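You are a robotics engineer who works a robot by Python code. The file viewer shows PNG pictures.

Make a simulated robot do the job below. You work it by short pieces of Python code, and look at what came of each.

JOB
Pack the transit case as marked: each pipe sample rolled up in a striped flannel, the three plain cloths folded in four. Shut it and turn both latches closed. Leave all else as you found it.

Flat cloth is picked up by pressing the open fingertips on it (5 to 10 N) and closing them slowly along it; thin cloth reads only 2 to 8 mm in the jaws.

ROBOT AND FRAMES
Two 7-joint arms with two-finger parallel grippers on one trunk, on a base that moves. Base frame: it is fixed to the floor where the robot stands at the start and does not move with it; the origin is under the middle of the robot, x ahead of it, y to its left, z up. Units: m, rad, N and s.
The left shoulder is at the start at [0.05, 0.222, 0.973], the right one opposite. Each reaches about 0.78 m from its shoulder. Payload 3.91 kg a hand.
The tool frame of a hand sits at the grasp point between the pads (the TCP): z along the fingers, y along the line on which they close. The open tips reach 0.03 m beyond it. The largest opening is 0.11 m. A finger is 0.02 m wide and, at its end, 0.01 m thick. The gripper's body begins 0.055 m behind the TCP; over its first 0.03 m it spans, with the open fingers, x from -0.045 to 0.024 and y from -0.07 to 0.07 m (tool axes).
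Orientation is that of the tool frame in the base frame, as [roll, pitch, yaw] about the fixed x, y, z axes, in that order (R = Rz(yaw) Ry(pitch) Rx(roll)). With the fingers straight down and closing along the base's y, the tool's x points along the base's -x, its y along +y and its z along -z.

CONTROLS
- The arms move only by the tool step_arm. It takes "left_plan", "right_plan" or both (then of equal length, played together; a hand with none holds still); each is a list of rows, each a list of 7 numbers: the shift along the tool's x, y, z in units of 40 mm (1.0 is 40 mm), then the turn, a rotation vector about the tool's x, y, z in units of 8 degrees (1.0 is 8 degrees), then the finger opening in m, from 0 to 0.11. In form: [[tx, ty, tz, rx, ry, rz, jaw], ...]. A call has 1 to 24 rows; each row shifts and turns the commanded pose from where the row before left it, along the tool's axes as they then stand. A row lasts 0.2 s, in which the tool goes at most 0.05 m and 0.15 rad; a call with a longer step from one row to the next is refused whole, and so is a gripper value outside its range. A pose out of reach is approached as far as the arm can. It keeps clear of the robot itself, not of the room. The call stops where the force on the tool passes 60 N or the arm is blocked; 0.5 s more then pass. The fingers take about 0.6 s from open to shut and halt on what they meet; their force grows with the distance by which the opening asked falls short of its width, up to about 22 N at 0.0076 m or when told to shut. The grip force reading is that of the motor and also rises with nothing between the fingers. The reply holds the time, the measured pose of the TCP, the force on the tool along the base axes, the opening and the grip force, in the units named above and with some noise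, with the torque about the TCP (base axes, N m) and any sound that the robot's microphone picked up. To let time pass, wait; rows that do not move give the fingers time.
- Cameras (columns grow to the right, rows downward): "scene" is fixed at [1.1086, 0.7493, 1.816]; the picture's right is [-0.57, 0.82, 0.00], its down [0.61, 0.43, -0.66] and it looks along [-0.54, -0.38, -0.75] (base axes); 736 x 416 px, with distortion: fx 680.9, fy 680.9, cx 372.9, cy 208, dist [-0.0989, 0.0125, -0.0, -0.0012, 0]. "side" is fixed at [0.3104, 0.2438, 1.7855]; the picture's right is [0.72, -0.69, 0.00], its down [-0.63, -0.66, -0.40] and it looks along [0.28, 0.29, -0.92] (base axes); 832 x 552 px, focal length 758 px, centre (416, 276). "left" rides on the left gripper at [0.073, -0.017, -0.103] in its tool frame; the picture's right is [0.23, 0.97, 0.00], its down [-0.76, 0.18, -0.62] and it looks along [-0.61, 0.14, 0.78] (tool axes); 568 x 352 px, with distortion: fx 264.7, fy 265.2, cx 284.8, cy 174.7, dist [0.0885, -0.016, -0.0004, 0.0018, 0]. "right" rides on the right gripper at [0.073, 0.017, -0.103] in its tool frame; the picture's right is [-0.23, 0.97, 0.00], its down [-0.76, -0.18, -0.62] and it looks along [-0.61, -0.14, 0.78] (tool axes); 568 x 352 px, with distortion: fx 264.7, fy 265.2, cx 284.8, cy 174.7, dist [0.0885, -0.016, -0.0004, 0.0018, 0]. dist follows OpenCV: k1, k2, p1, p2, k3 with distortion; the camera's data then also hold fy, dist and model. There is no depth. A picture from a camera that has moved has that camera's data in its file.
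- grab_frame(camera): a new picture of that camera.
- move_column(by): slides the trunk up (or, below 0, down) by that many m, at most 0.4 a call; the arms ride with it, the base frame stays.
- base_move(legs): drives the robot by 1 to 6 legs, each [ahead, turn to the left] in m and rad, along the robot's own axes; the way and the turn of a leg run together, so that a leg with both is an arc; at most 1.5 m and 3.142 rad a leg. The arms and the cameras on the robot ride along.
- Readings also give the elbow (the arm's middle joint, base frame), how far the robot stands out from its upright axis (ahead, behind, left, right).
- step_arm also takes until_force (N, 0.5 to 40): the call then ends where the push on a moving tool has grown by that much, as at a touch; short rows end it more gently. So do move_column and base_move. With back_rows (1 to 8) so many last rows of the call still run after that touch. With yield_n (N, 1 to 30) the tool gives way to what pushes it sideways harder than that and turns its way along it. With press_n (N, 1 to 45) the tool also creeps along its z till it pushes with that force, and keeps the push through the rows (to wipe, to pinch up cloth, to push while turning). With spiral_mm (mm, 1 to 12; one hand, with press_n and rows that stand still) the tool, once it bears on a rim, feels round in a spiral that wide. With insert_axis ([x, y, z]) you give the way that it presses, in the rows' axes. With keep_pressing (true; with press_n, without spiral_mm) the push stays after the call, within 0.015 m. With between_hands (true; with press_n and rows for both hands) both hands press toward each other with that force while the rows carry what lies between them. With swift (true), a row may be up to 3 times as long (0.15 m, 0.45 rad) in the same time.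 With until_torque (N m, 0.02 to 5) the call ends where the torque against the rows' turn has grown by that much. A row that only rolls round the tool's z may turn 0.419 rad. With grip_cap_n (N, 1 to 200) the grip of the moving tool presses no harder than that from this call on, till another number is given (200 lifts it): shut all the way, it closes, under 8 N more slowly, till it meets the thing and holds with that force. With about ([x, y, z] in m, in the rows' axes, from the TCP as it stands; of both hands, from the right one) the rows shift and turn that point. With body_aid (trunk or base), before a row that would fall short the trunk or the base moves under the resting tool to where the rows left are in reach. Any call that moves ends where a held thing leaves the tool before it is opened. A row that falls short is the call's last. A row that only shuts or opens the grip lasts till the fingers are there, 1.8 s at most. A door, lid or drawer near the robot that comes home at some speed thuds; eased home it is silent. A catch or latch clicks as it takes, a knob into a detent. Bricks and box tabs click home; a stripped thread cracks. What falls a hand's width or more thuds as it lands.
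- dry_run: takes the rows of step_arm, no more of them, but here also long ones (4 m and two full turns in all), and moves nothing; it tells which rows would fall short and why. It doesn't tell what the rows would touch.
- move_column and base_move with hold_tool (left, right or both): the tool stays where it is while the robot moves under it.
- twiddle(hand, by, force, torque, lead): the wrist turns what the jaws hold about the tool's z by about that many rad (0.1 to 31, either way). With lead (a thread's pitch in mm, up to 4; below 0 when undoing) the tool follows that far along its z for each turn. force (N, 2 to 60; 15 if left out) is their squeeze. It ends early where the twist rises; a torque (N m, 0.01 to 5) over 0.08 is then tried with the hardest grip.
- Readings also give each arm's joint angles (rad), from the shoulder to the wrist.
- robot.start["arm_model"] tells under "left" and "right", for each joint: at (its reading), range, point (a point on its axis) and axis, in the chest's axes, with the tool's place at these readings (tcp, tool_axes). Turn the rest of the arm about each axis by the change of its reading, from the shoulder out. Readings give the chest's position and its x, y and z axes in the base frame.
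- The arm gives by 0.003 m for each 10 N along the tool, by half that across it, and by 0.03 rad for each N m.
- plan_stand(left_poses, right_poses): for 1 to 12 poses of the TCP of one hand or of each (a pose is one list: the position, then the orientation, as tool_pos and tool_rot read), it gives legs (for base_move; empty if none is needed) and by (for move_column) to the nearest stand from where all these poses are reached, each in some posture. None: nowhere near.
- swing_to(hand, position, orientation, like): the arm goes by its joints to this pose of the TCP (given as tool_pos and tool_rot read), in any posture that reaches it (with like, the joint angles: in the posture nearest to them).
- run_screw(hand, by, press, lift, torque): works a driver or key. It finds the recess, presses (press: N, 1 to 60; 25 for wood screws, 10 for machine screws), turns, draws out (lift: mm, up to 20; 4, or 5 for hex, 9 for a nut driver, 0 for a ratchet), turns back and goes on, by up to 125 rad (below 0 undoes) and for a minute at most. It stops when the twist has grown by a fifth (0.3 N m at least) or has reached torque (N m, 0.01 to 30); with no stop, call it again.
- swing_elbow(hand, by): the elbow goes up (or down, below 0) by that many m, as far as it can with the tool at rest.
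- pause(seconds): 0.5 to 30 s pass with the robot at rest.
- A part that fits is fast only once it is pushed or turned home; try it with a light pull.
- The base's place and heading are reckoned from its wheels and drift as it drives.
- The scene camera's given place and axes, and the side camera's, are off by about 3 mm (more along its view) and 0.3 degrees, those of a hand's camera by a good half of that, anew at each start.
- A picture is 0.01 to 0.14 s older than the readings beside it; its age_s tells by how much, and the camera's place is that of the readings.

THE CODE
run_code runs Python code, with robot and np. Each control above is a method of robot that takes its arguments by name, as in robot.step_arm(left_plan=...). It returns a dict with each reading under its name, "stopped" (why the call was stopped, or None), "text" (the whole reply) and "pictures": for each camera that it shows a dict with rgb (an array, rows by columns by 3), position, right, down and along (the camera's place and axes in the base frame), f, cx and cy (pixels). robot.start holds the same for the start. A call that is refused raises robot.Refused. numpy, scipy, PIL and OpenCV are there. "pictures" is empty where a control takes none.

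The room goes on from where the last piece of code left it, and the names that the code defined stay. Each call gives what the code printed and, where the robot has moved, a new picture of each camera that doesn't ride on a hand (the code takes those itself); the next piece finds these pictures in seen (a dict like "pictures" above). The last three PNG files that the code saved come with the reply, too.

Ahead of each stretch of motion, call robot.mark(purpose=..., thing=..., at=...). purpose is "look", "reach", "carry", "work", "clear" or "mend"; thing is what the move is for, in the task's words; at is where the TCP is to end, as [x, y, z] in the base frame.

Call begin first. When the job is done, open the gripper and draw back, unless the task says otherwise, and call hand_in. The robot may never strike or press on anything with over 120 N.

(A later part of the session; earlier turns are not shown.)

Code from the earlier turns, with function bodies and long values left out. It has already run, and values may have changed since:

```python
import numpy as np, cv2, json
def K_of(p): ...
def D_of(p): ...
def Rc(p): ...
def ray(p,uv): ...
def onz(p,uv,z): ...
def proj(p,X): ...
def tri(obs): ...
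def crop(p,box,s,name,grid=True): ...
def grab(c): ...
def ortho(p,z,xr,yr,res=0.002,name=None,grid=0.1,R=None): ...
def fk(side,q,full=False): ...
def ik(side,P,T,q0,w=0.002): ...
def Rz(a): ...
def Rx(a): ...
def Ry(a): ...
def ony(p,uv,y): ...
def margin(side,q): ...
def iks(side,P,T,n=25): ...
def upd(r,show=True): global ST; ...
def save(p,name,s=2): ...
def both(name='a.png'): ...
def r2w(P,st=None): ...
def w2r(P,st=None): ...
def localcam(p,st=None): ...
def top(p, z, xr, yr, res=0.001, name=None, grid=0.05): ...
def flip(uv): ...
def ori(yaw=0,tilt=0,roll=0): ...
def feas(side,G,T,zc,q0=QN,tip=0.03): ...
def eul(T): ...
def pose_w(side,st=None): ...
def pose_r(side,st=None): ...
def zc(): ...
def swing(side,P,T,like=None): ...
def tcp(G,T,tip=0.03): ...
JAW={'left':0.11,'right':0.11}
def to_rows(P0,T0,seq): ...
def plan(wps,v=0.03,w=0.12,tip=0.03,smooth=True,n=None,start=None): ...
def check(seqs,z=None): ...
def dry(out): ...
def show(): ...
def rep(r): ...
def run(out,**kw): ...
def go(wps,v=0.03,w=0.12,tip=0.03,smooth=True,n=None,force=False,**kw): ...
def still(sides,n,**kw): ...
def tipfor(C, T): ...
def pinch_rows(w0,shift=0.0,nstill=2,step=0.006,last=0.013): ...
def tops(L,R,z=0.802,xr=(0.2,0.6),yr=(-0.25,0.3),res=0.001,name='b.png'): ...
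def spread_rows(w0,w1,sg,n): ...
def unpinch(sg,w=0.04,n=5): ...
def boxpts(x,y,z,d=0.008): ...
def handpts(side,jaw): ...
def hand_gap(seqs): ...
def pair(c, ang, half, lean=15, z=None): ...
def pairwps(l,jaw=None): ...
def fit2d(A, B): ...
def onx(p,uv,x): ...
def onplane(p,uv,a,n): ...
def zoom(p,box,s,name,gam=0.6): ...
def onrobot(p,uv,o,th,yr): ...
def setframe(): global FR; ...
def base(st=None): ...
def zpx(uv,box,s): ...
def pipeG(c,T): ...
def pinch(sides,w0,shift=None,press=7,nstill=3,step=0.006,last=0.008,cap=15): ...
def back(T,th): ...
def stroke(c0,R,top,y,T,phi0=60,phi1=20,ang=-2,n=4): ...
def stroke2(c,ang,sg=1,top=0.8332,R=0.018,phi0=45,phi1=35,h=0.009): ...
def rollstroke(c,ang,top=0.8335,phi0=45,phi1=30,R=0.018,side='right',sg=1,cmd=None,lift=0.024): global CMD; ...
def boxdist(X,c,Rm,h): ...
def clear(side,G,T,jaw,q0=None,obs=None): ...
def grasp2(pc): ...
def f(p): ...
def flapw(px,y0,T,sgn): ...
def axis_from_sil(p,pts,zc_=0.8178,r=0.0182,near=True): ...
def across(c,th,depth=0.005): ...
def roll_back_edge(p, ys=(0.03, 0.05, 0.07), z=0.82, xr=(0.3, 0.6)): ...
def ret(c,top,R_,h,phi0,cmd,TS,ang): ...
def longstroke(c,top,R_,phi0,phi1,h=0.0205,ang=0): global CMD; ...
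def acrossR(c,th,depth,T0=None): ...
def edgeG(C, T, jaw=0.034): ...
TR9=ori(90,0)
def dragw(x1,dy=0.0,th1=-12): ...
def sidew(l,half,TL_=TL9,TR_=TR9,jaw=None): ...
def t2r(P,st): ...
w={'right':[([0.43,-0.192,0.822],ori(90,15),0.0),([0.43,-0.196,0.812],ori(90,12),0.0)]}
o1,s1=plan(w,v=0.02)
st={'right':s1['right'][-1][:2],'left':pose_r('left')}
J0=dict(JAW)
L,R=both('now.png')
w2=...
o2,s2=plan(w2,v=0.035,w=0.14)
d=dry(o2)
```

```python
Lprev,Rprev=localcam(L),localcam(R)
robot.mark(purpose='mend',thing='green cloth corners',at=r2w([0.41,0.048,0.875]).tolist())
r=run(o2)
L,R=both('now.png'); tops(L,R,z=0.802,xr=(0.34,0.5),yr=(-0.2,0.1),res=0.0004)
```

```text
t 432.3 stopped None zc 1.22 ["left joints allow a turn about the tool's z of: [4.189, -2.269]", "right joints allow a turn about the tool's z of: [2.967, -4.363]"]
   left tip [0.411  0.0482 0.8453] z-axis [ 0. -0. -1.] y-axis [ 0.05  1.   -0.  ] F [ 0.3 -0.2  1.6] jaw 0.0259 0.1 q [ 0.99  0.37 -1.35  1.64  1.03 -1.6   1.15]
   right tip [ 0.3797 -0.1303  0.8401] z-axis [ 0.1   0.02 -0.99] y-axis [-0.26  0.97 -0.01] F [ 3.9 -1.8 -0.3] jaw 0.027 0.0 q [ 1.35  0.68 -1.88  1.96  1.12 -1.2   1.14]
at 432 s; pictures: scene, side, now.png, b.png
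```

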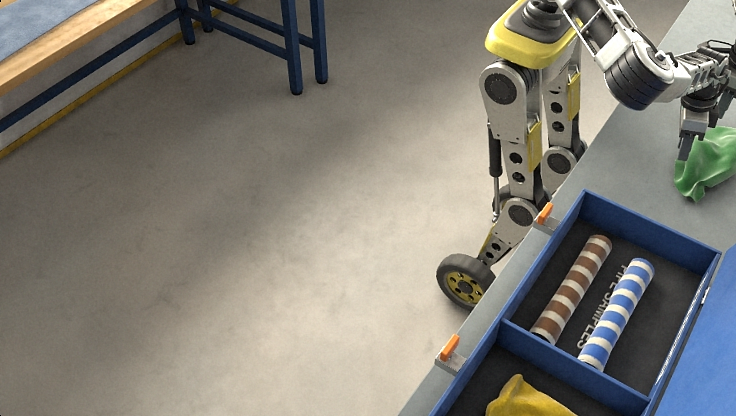

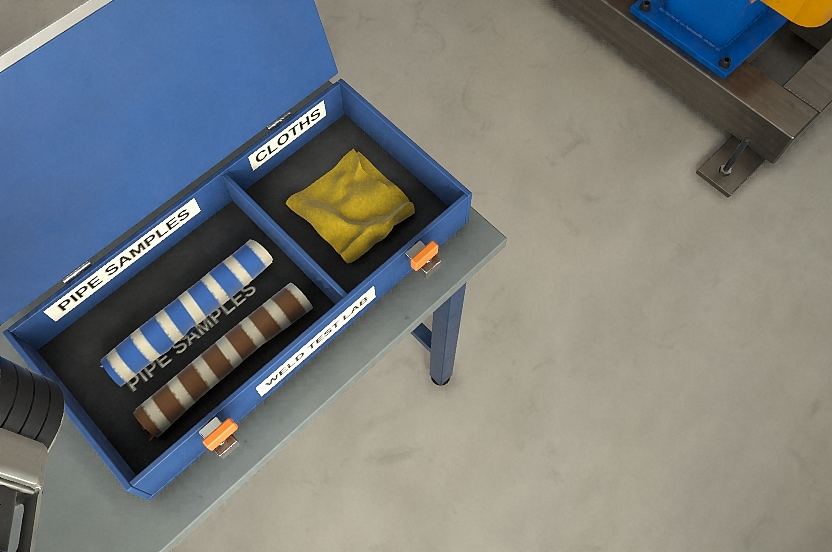

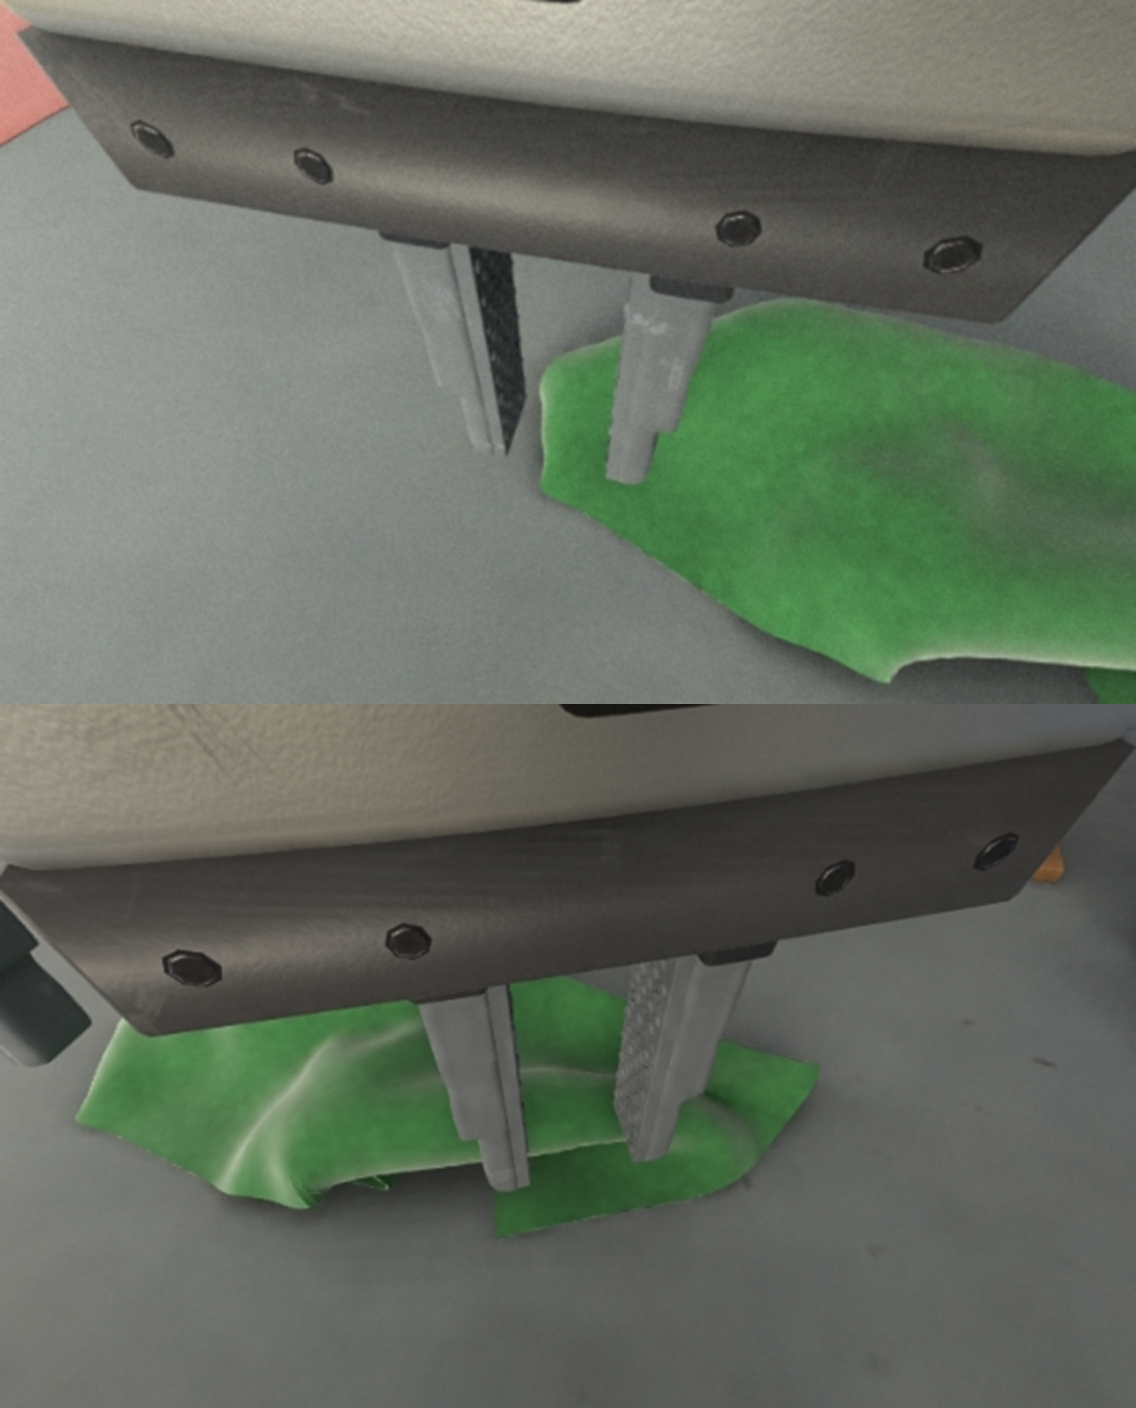

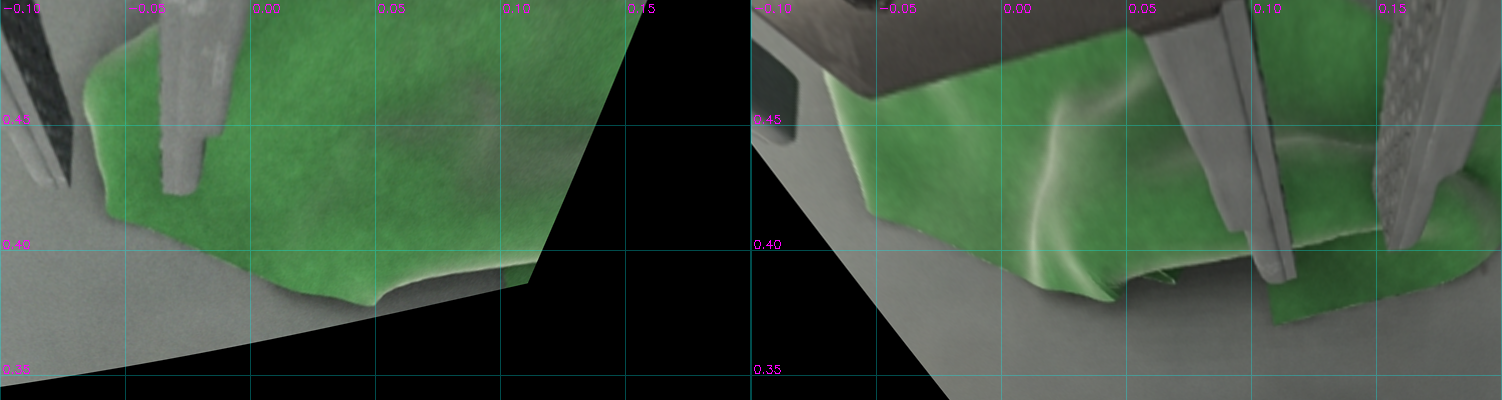

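```python
robot.mark(purpose='mend',thing='green cloth corner',at=r2w([0.3855,-0.131,0.832]).tolist())
r=go({'right':[([0.384,-0.131,0.815],ori(14,1),0.027),([0.3855,-0.131,0.8022],ori(14,0),0.027)]},v=0.02)
r=pinch(['right'],0.027,press=7)
w={'right':[([0.383,-0.133,0.815],ori(40,0)),([0.378,-0.137,0.825],ori(80,5))],
   'left':[([0.411,0.045,0.838],ori(-6,0),0.028),([0.409,0.026,0.822],ori(-12,0),0.028)]}
o,s=plan(w,v=0.02,w=0.14); print(check(s),hand_gap(s))
r=run(o)
L,R=both('now.png'); tops(L,R,z=0.802,xr=(0.34,0.5),yr=(-0.2,0.1),res=0.0004)
```

```text
t 433.2 stopped None zc 1.22 ["right joints allow a turn about the tool's z of: [2.094, -4.014]"]
   left tip [0.4107 0.0481 0.8456] z-axis [ 0.  0. -1.] y-axis [0.05 1.   0.  ] F [ 0.7 -1.1  0.9] jaw 0.0259 0.0 q [ 0.99  0.37 -1.35  1.64  1.03 -1.6   1.16]
   right tip [ 0.3854 -0.1312  0.8023] z-axis [ 0.    0.01 -1.  ] y-axis [-0.24  0.97  0.01] F [ 1.2  0.5 -0.8] jaw 0.027 0.1 q [ 1.28  0.61 -1.89  1.78  1.22 -1.16  1.04]
t 435.4 stopped None zc 1.22 ["right joints allow a turn about the tool's z of: [2.094, -4.014]"]
   left tip [0.4103 0.0484 0.8456] z-axis [ 0.  0. -1.] y-axis [0.05 1.   0.  ] F [ 0.3 -1.1  0.5] jaw 0.0259 0.1 q [ 0.99  0.37 -1.35  1.64  1.03 -1.6   1.16]
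   right tip [ 0.3863 -0.1308  0.8012] z-axis [-0.  0. -1.] y-axis [-0.24  0.97  0.  ] F [ 1.2 -0.   7.2] jaw 0.0074 1.6 q [ 1.28  0.61 -1.88  1.77  1.22 -1.16  1.04]
t 435.9 stopped None zc 1.22 ["right joints allow a turn about the tool's z of: [2.094, -4.014]"]
   left tip [0.4105 0.0484 0.8456] z-axis [ 0.  0. -1.] y-axis [0.05 1.   0.  ] F [ 0.2 -1.1  0.5] jaw 0.0259 0.0 q [ 0.99  0.37 -1.35  1.64  1.03 -1.6   1.16]
   right tip [ 0.3858 -0.1309  0.8013] z-axis [ 0.  0. -1.] y-axis [-0.24  0.97  0.  ] F [ 1.3 -0.   2.9] jaw 0.0 0.6 q [ 1.28  0.61 -1.89  1.78  1.21 -1.16  1.04]
{'right': (np.float64(0.0), np.float64(0.58), array([ 1.41,  0.69, -1.99,  1.89,  1.27, -1.04, -0.11])), 'left': (np.float64(0.0), np.float64(0.41), array([ 0.98,  0.29, -1.4 ,  1.55,  1.01, -1.54,  1.01]))} [0.03  0.028 0.028 0.032 0.04  0.042 0.042 0.043 0.044]
t 438.4 stopped None zc 1.221 ["left joints allow a turn about the tool's z of: [4.014, -2.618]", "right joints allow a turn about the tool's z of: [3.316, -2.967]"]
   left tip [0.4084 0.0254 0.8216] z-axis [-0.01 -0.   -1.  ] y-axis [ 0.21  0.98 -0.  ] F [-0.7  0.3  0.9] jaw 0.0259 0.0 q [ 0.97  0.29 -1.4   1.55  1.01 -1.54  0.99]
   right tip [ 0.378  -0.1372  0.8235] z-axis [ 0.01  0.09 -1.  ] y-axis [-0.99  0.17  0.  ] F [ 1.3 -1.8 -0.9] jaw 0.0 0.0 q [ 1.4   0.69 -1.99  1.88  1.28 -1.04 -0.12]
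at 438 s; pictures: scene, side, now.png, b.png
```

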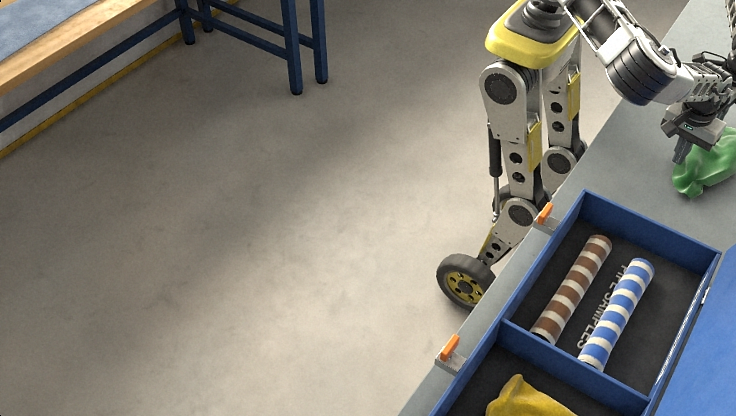

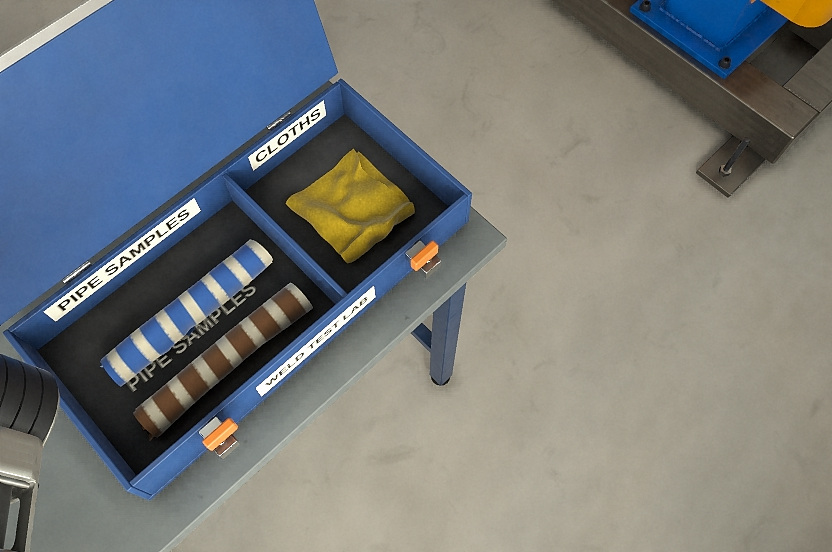

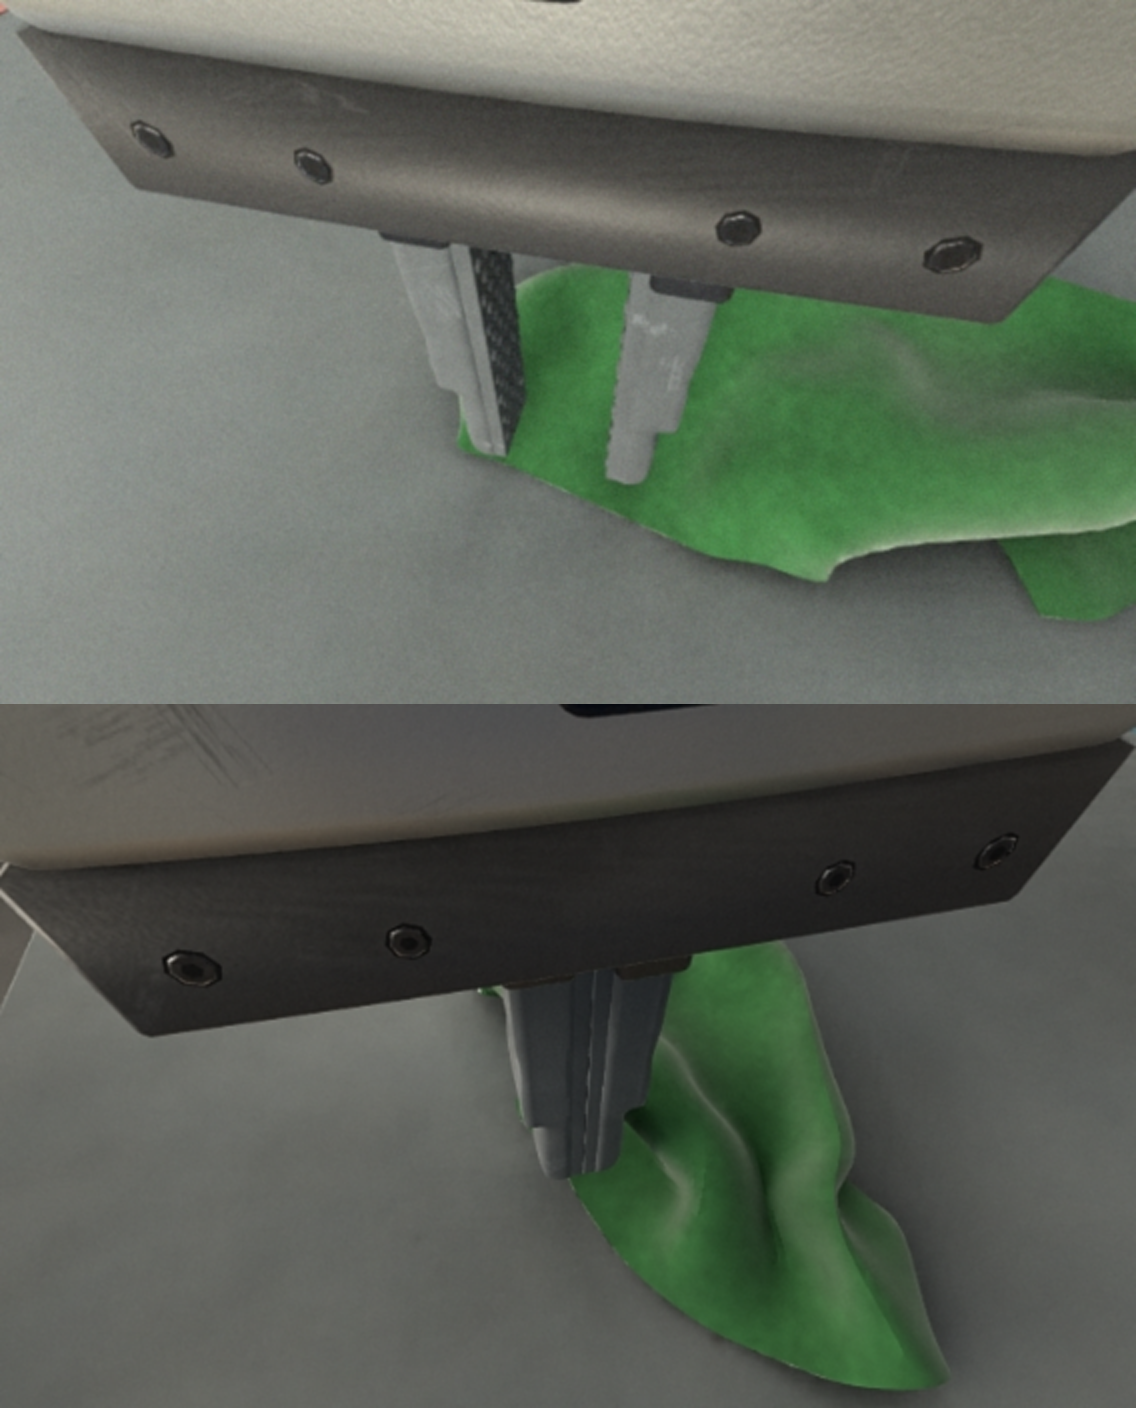

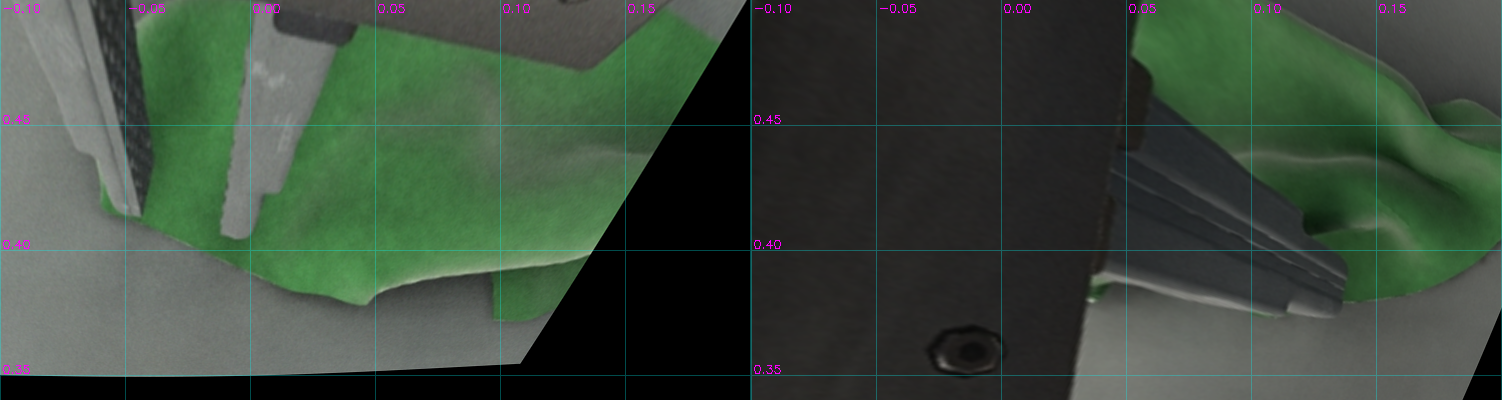

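```python
robot.mark(purpose='mend',thing='green cloth corners',at=r2w([0.407,0.016,0.832]).tolist())
TRd=back(ori(90,0),-32)
w={'left':[([0.4075,0.018,0.813],ori(-18,0),0.041),([0.4075,0.016,0.8022],ori(-18,0),0.041)],
   'right':[(edgeG([0.372,-0.128,0.825],back(ori(88,0),-20),0.036),back(ori(88,0),-20),0.03),(edgeG([0.375,-0.113,0.812],TRd,0.036),TRd,0.036)]}
o,s=plan(w,v=0.02,w=0.14); print(check(s),hand_gap(s)); print(dry(o))
print(w['right'][-1][0])
```

```text
{'left': (np.float64(0.0), np.float64(0.47), array([ 0.96,  0.26, -1.43,  1.49,  0.99, -1.49,  0.9 ])), 'right': (np.float64(0.0), np.float64(0.43), array([ 1.3 ,  0.58, -2.08,  2.09,  0.42, -1.28,  0.33]))} [0.037 0.031 0.024 0.02  0.014]
every row is in reach
[ 0.3979 -0.113   0.8263]
at 438 s; pictures: scene, side
```

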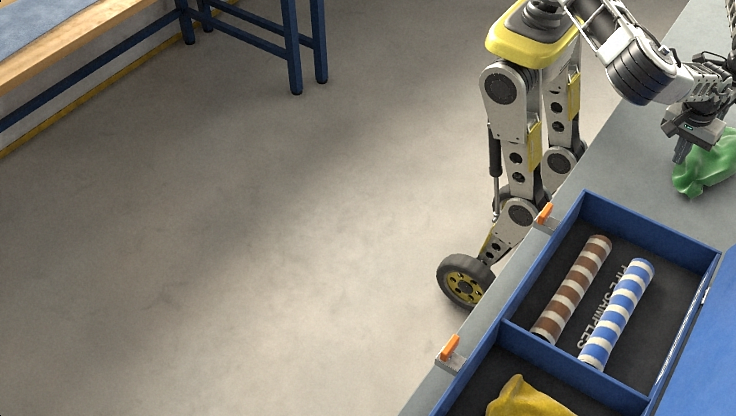

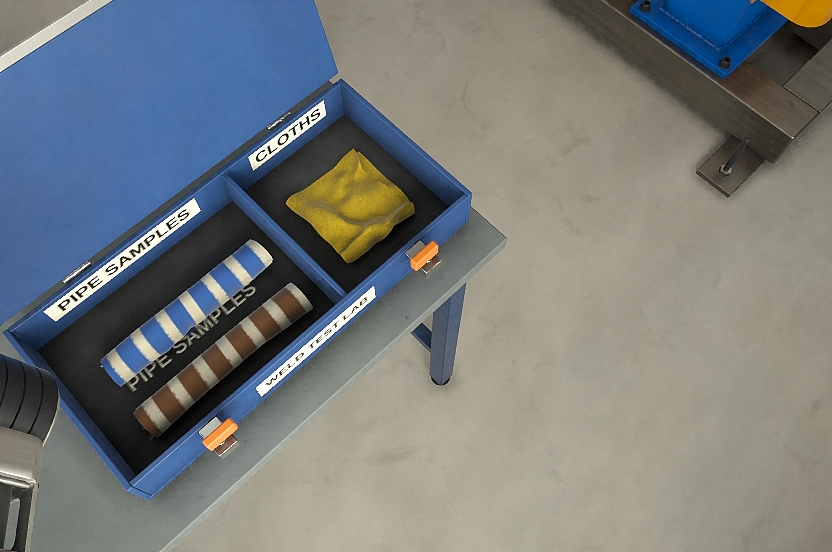

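```python
o,s=plan({'left':w['left'],'right':[(pose_r('right')[0]+0.03*pose_r('right')[1][:,2]+[-0.002,-0.004,0.003],ori(86,5),0.02),([0.372,-0.146,0.83],ori(90,5),0.04)]},v=0.02); print(hand_gap(s))
r=run(o)
r=pinch(['left'],0.041,press=8)
L,R=both('now.png')
```

```text
[0.038 0.042]
t 439.3 stopped None zc 1.221 ["left joints allow a turn about the tool's z of: [4.014, -2.618]", "right joints allow a turn about the tool's z of: [3.316, -2.793]"]
   left tip [0.4078 0.0166 0.8026] z-axis [ 0.  0. -1.] y-axis [0.31 0.95 0.  ] F [-0.1 -0.6  1.6] jaw 0.041 0.2 q [ 0.96  0.26 -1.43  1.49  0.98 -1.5   0.9 ]
   right tip [ 0.3716 -0.1463  0.8304] z-axis [-0.    0.09 -1.  ] y-axis [-1. -0.  0.] F [ 4.1 -2.6 -2.1] jaw 0.04 0.0 q [ 1.43  0.73 -2.    1.92  1.3  -1.04 -0.3 ]
t 447.2 stopped None zc 1.221 ["left joints allow a turn about the tool's z of: [4.014, -2.618]"]
   left tip [0.409  0.0154 0.8008] z-axis [ 0.01 -0.   -1.  ] y-axis [ 0.31  0.95 -0.  ] F [ 0.1 -1.   8.7] jaw 0.0078 0.1 q [ 0.96  0.26 -1.43  1.48  0.98 -1.49  0.9 ]
   right tip [ 0.3715 -0.1456  0.8303] z-axis [-0.    0.09 -1.  ] y-axis [-1. -0.  0.] F [ 4.  -2.8 -1.6] jaw 0.04 0.0 q [ 1.43  0.72 -2.    1.92  1.3  -1.04 -0.3 ]
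t 447.8 stopped None zc 1.221 ["left joints allow a turn about the tool's z of: [4.014, -2.618]"]
   left tip [0.4087 0.0157 0.8008] z-axis [ 0.01 -0.   -1.  ] y-axis [0.31 0.95 0.  ] F [ 0.3 -1.4  7.2] jaw 0.0021 22.2 q [ 0.96  0.25 -1.43  1.48  0.97 -1.49  0.9 ]
   right tip [ 0.3715 -0.1456  0.8304] z-axis [-0.    0.09 -1.  ] y-axis [-1. -0.  0.] F [ 4.5 -3.  -1.7] jaw 0.04 0.0 q [ 1.43  0.72 -2.    1.92  1.3  -1.04 -0.3 ]
at 448 s; pictures: scene, side, now.png
```

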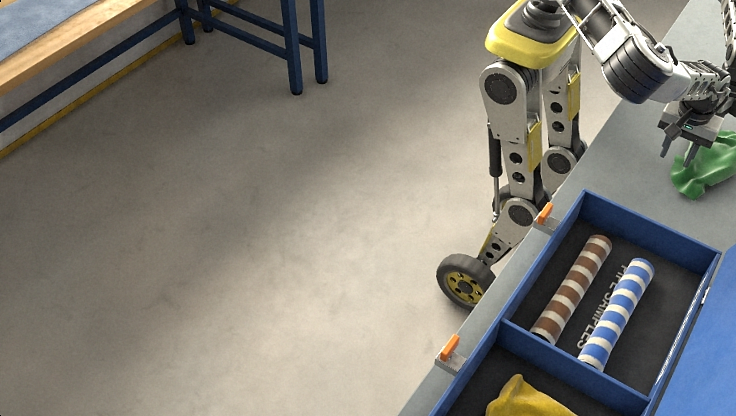

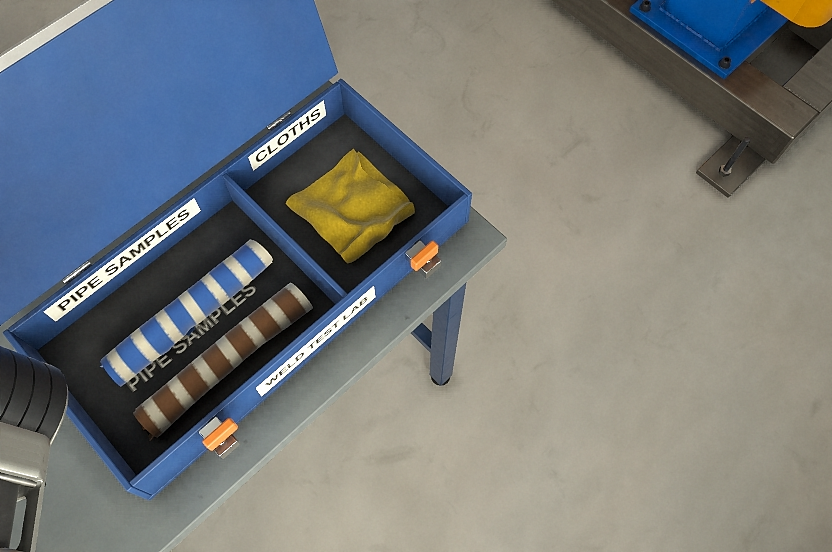

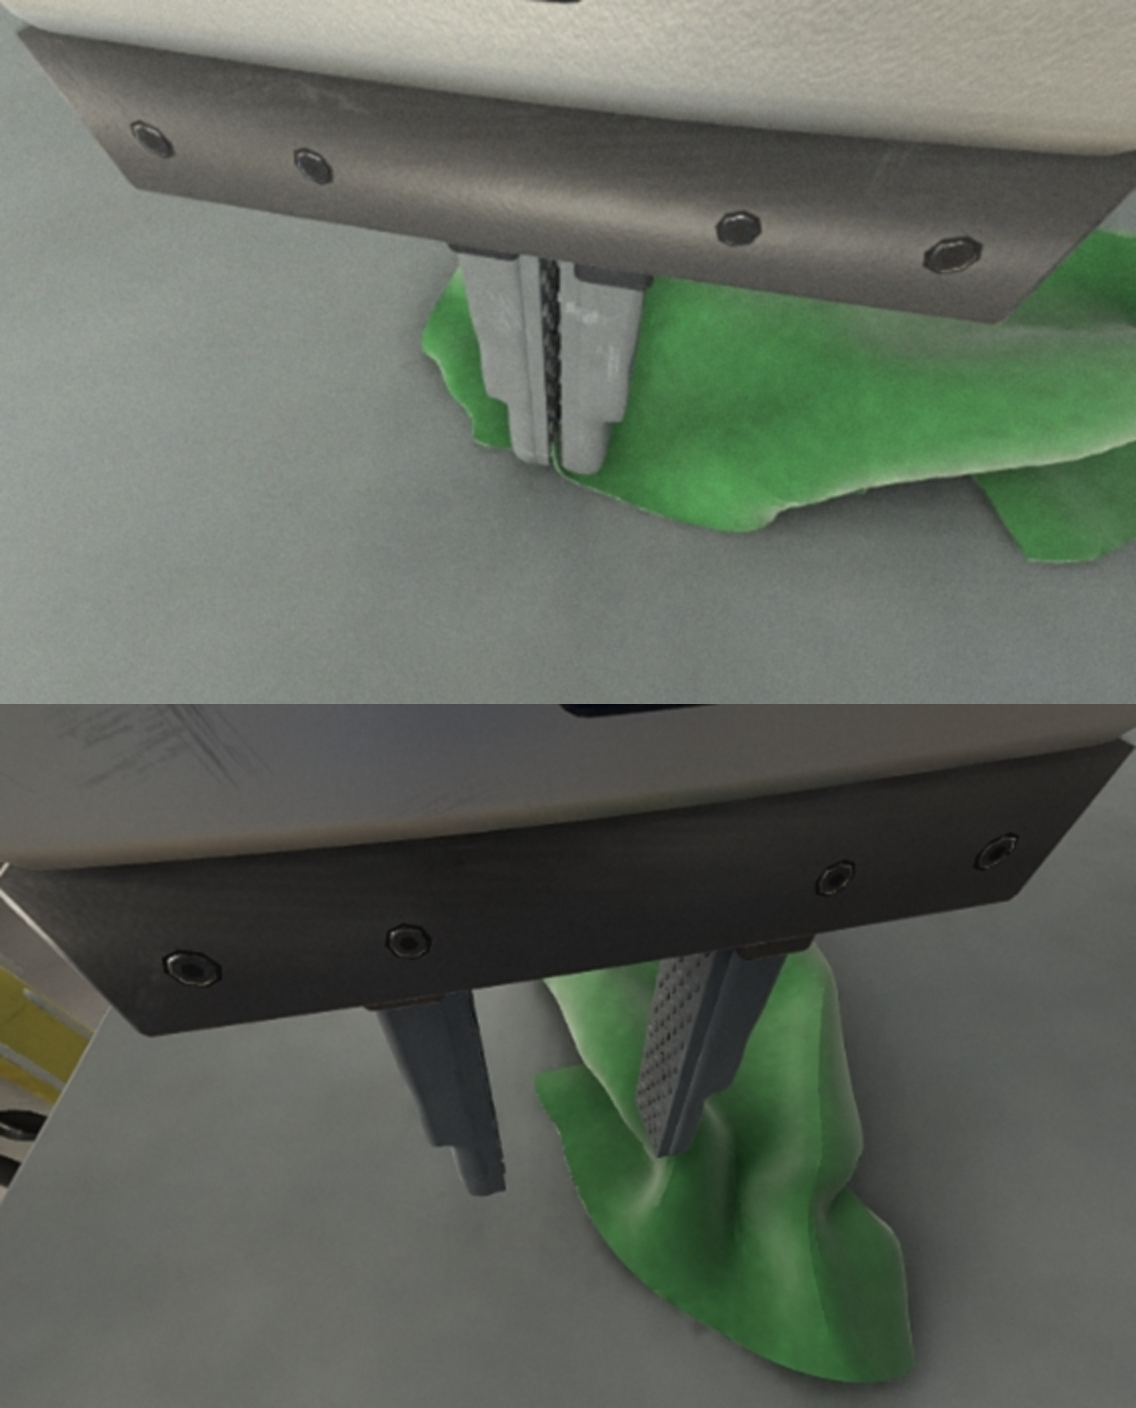

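```python
tops(L,R,z=0.802,xr=(0.34,0.5),yr=(-0.2,0.1),res=0.0004)
def edgeD(C,T,jaw=0.036):
    y=T[:,1]*np.sign(T[0,1]); return np.array(C,float)+(jaw/2+0.009)*y
T1=Rz(np.radians(-12))@back(TR9,-30)
print(ori(-18,0,25)[:,2],ori(-18,0,-25)[:,2])
for ro in (25,-25):
    w={'left':[([0.412,0.016,0.812],ori(-18,0,ro*0.6)),([0.415,0.016,0.818],ori(-18,0,ro))],
       'right':[(edgeD([0.372,-0.12,0.822],back(TR9,-18),0.04),back(TR9,-18),0.04),(edgeD([0.379,-0.092,0.8025],T1,0.04),T1,0.04)]}
    o,s=plan(w,v=0.02,w=0.14); print(ro,check(s),hand_gap(s))
```

```text
[ 0.1306  0.4019 -0.9063] [-0.1306 -0.4019 -0.9063]
25 {'left': (np.float64(0.0), np.float64(0.22), array([ 1.05, -0.01, -1.6 ,  1.3 ,  0.85, -1.79,  1.03])), 'right': (np.float64(0.0), np.float64(0.51), array([ 1.25,  0.46, -2.01,  1.97,  0.54, -1.39,  0.47]))} [0.014 0.002 0.001 0.001 0.001]
-25 {'left': (np.float64(0.0), np.float64(0.57), array([ 0.85,  0.43, -1.21,  1.49,  1.29, -1.28,  0.57])), 'right': (np.float64(0.0), np.float64(0.51), array([ 1.25,  0.46, -2.01,  1.97,  0.54, -1.39,  0.47]))} [0.042 0.04  0.038 0.033 0.026]
at 448 s; pictures: b.png
```

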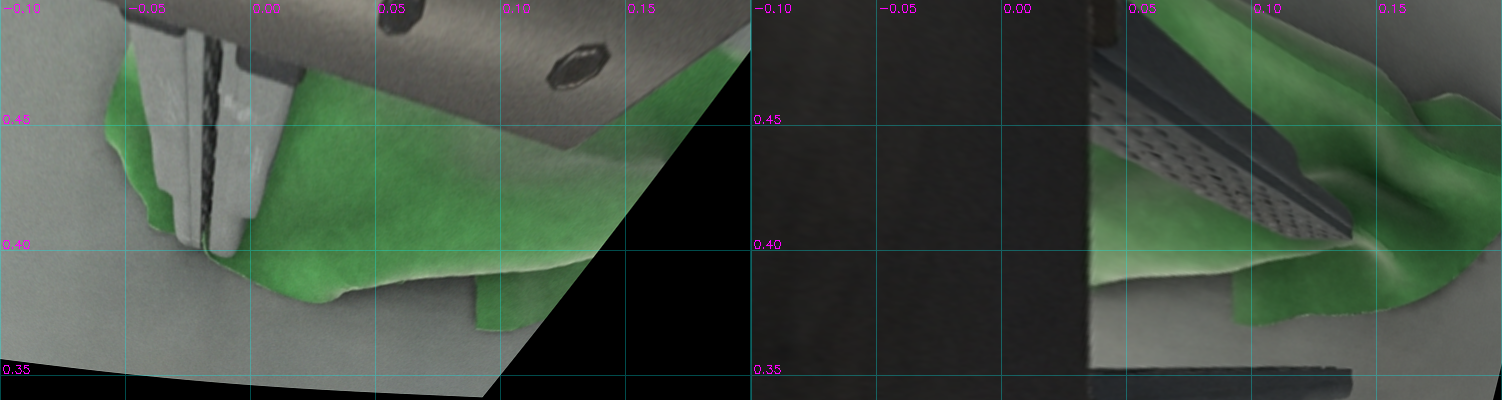

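```python
robot.mark(purpose='mend',thing='green cloth corner',at=r2w([0.34,-0.15,0.84]).tolist())
w={'left':[([0.412,0.016,0.812],ori(-18,0,-15)),([0.415,0.014,0.82],ori(-18,0,-25))],
   'right':[(edgeD([0.372,-0.122,0.82],back(TR9,-20),0.04),back(TR9,-20),0.04),(edgeD([0.3765,-0.104,0.8025],T1,0.04),T1,0.04)]}
r=go(w,v=0.015,w=0.12)
r=still(['right'],3,press_n=5)
P,T=pose_r('right'); C=P+0.03*T[:,2]-edgeD([0,0,0],T,0.04); print(C)
l=[]
for f in (0.05,0.3,0.65,1.0):
    Tn=Rz(np.radians(-12+22*f))@back(TR9,-30+10*f)
    l.append((edgeD([C[0]-0.054*f,C[1]-0.042*f**1.5,C[2]],Tn,0.04),Tn))
r=go({'right':l},v=0.012,press_n=5)
L,R=both('now.png'); tops(L,R,z=0.802,xr=(0.29,0.5),yr=(-0.22,0.08),res=0.0004)
```

```text
t 449.5 stopped None zc 1.221 ["left joints allow a turn about the tool's z of: [3.491, -2.793]", "right joints allow a turn about the tool's z of: [3.84, -3.84]"]
   left tip [0.4138 0.0149 0.8176] z-axis [-0.13 -0.4  -0.91] y-axis [ 0.28  0.86 -0.42] F [ 0.8 -2.2 -1.6] jaw 0.0022 14.0 q [ 0.85  0.42 -1.21  1.48  1.29 -1.28  0.58]
   right tip [ 0.4016 -0.1094  0.817 ] z-axis [ 0.49 -0.1  -0.86] y-axis [-0.85  0.18 -0.5 ] F [ 1.9  0.  -1.3] jaw 0.04 0.2 q [ 1.25  0.5  -2.02  2.    0.52 -1.38  0.47]
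t 450.2 stopped None zc 1.221 ["right joints allow a turn about the tool's z of: [3.84, -3.84]"]
   left tip [0.4136 0.015  0.8178] z-axis [-0.13 -0.4  -0.91] y-axis [ 0.28  0.86 -0.42] F [ 0.9 -2.1 -1.7] jaw 0.0022 13.7 q [ 0.85  0.42 -1.21  1.48  1.28 -1.28  0.58]
   right tip [ 0.4031 -0.109   0.8162] z-axis [ 0.49 -0.1  -0.86] y-axis [-0.85  0.18 -0.5 ] F [-0.2 -2.2  7.3] jaw 0.0394 0.0 q [ 1.25  0.5  -2.02  1.99  0.52 -1.37  0.46]
[ 0.3786 -0.1038  0.8016]
t 451.9 stopped None zc 1.221 ["right joints allow a turn about the tool's z of: [4.363, -3.491]"]
   left tip [0.4135 0.0148 0.8175] z-axis [-0.13 -0.4  -0.91] y-axis [ 0.28  0.86 -0.42] F [ 1.  -1.3 -1.4] jaw 0.0022 13.8 q [ 0.85  0.42 -1.21  1.48  1.28 -1.28  0.58]
   right tip [ 0.3564 -0.1383  0.8112] z-axis [ 0.34  0.06 -0.94] y-axis [-0.92 -0.16 -0.35] F [ 5.5 -1.4 12.6] jaw 0.0382 0.1 q [ 1.35  0.71 -2.15  2.14  0.59 -1.08  0.07]
at 452 s; pictures: scene, side, now.png, b.png
```

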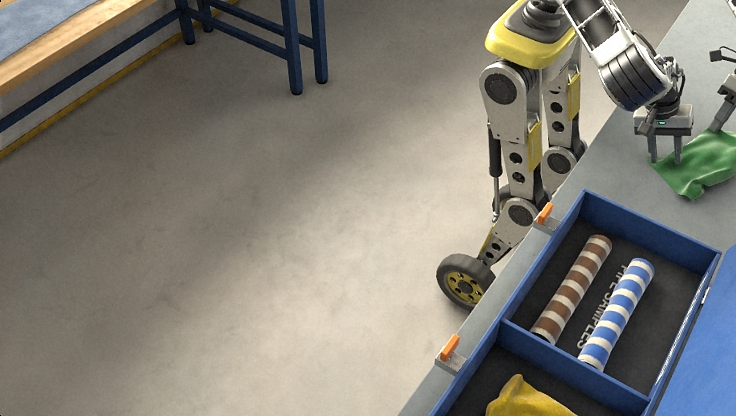

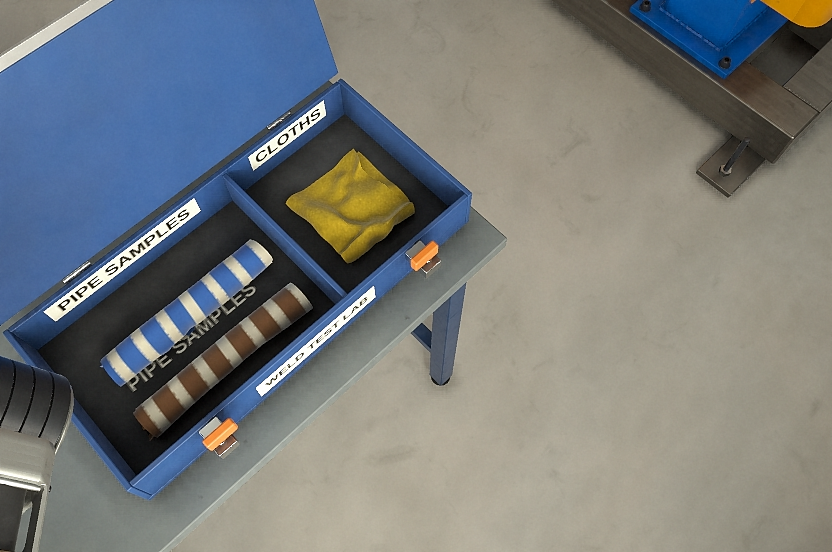

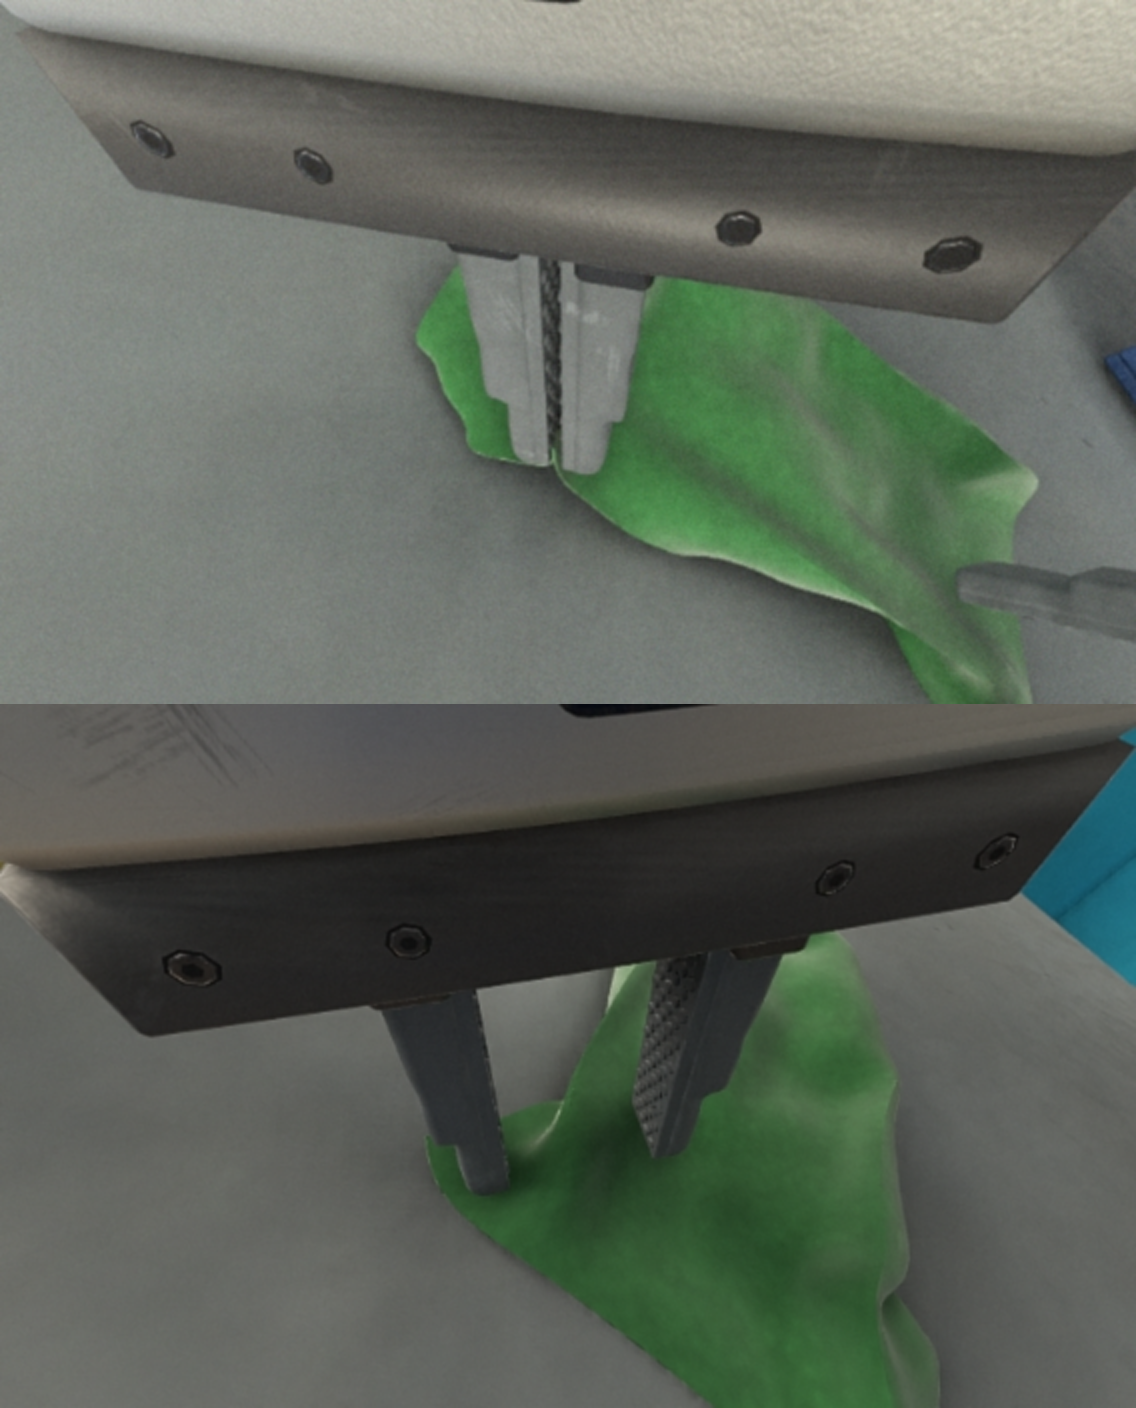

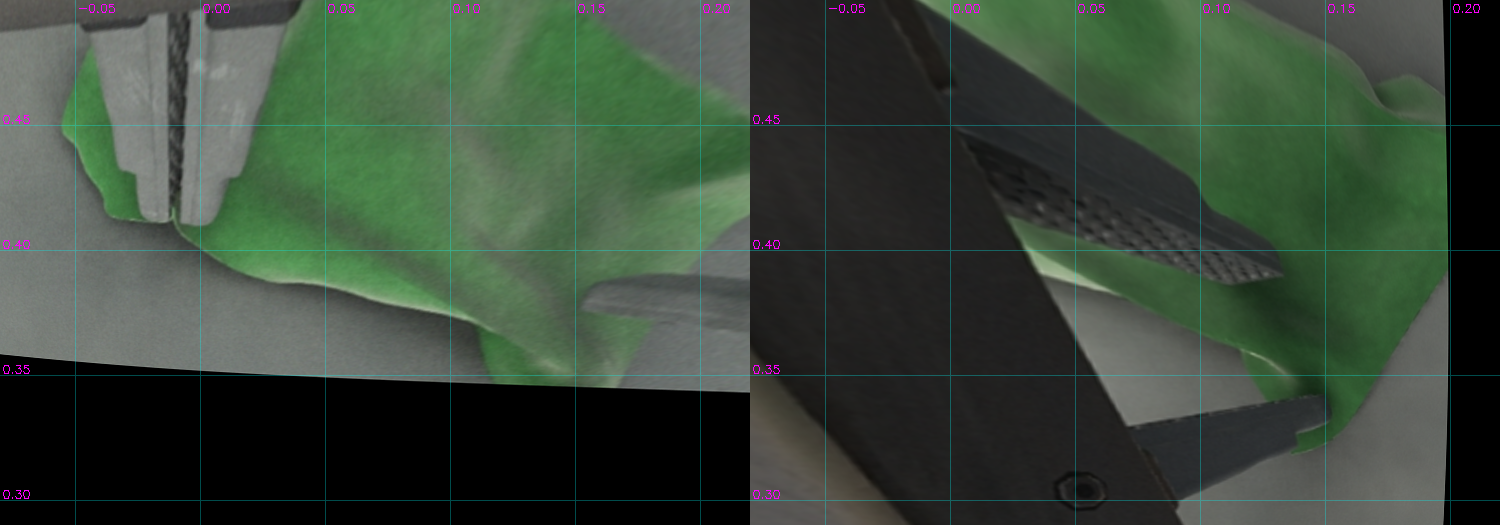

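```python
P,T=pose_r('right'); C=P+0.03*T[:,2]-edgeD([0,0,0],T,0.04); print(C)
T2=Rz(np.radians(0))@back(TR9,-10); T3=ori(83,0)
r=go({'right':[(edgeD(C+[0,0,0.001],T2,0.04),T2),(edgeD(C+[-0.002,0,0.0025],T3,0.04),T3)]},v=0.012,w=0.09)
r=pinch(['right'],0.04,press=8)
L,R=both('now.png')
```

```text
[ 0.3296 -0.1429  0.8012]
t 453.7 stopped None zc 1.221 ["right joints allow a turn about the tool's z of: [3.316, -2.967]"]
   left tip [0.4134 0.0142 0.8178] z-axis [-0.13 -0.4  -0.91] y-axis [ 0.28  0.86 -0.42] F [ 0.3 -2.5 -1.2] jaw 0.0022 13.7 q [ 0.85  0.42 -1.21  1.48  1.29 -1.28  0.58]
   right tip [ 0.3561 -0.148   0.8011] z-axis [-0.  0. -1.] y-axis [-0.99  0.12  0.  ] F [ 2.8 -0.9  9.7] jaw 0.0397 0.1 q [ 1.37  0.66 -2.04  1.9   1.2  -1.08 -0.08]
t 456.0 stopped None zc 1.221 ["right joints allow a turn about the tool's z of: [3.316, -2.967]"]
   left tip [0.4138 0.0147 0.8177] z-axis [-0.13 -0.4  -0.91] y-axis [ 0.28  0.86 -0.42] F [ 1.  -1.3 -1.4] jaw 0.0022 13.8 q [ 0.85  0.42 -1.21  1.48  1.28 -1.28  0.58]
   right tip [ 0.3549 -0.1485  0.8011] z-axis [-0. -0. -1.] y-axis [-0.99  0.12  0.  ] F [-0.5 -3.9  8.4] jaw 0.0086 1.9 q [ 1.37  0.66 -2.04  1.9   1.2  -1.08 -0.08]
t 456.6 stopped None zc 1.22 ["right joints allow a turn about the tool's z of: [3.316, -2.967]"]
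   left tip [0.4138 0.0146 0.8178] z-axis [-0.13 -0.4  -0.91] y-axis [ 0.28  0.86 -0.42] F [ 0.8 -0.9 -0.5] jaw 0.0022 13.5 q [ 0.85  0.42 -1.21  1.48  1.28 -1.28  0.58]
   right tip [ 0.3547 -0.1484  0.8013] z-axis [-0. -0. -1.] y-axis [-0.99  0.12  0.  ] F [ 1.1 -2.5  3.4] jaw 0.0019 21.3 q [ 1.37  0.66 -2.04  1.91  1.19 -1.08 -0.07]
at 457 s; pictures: scene, side, now.png
```

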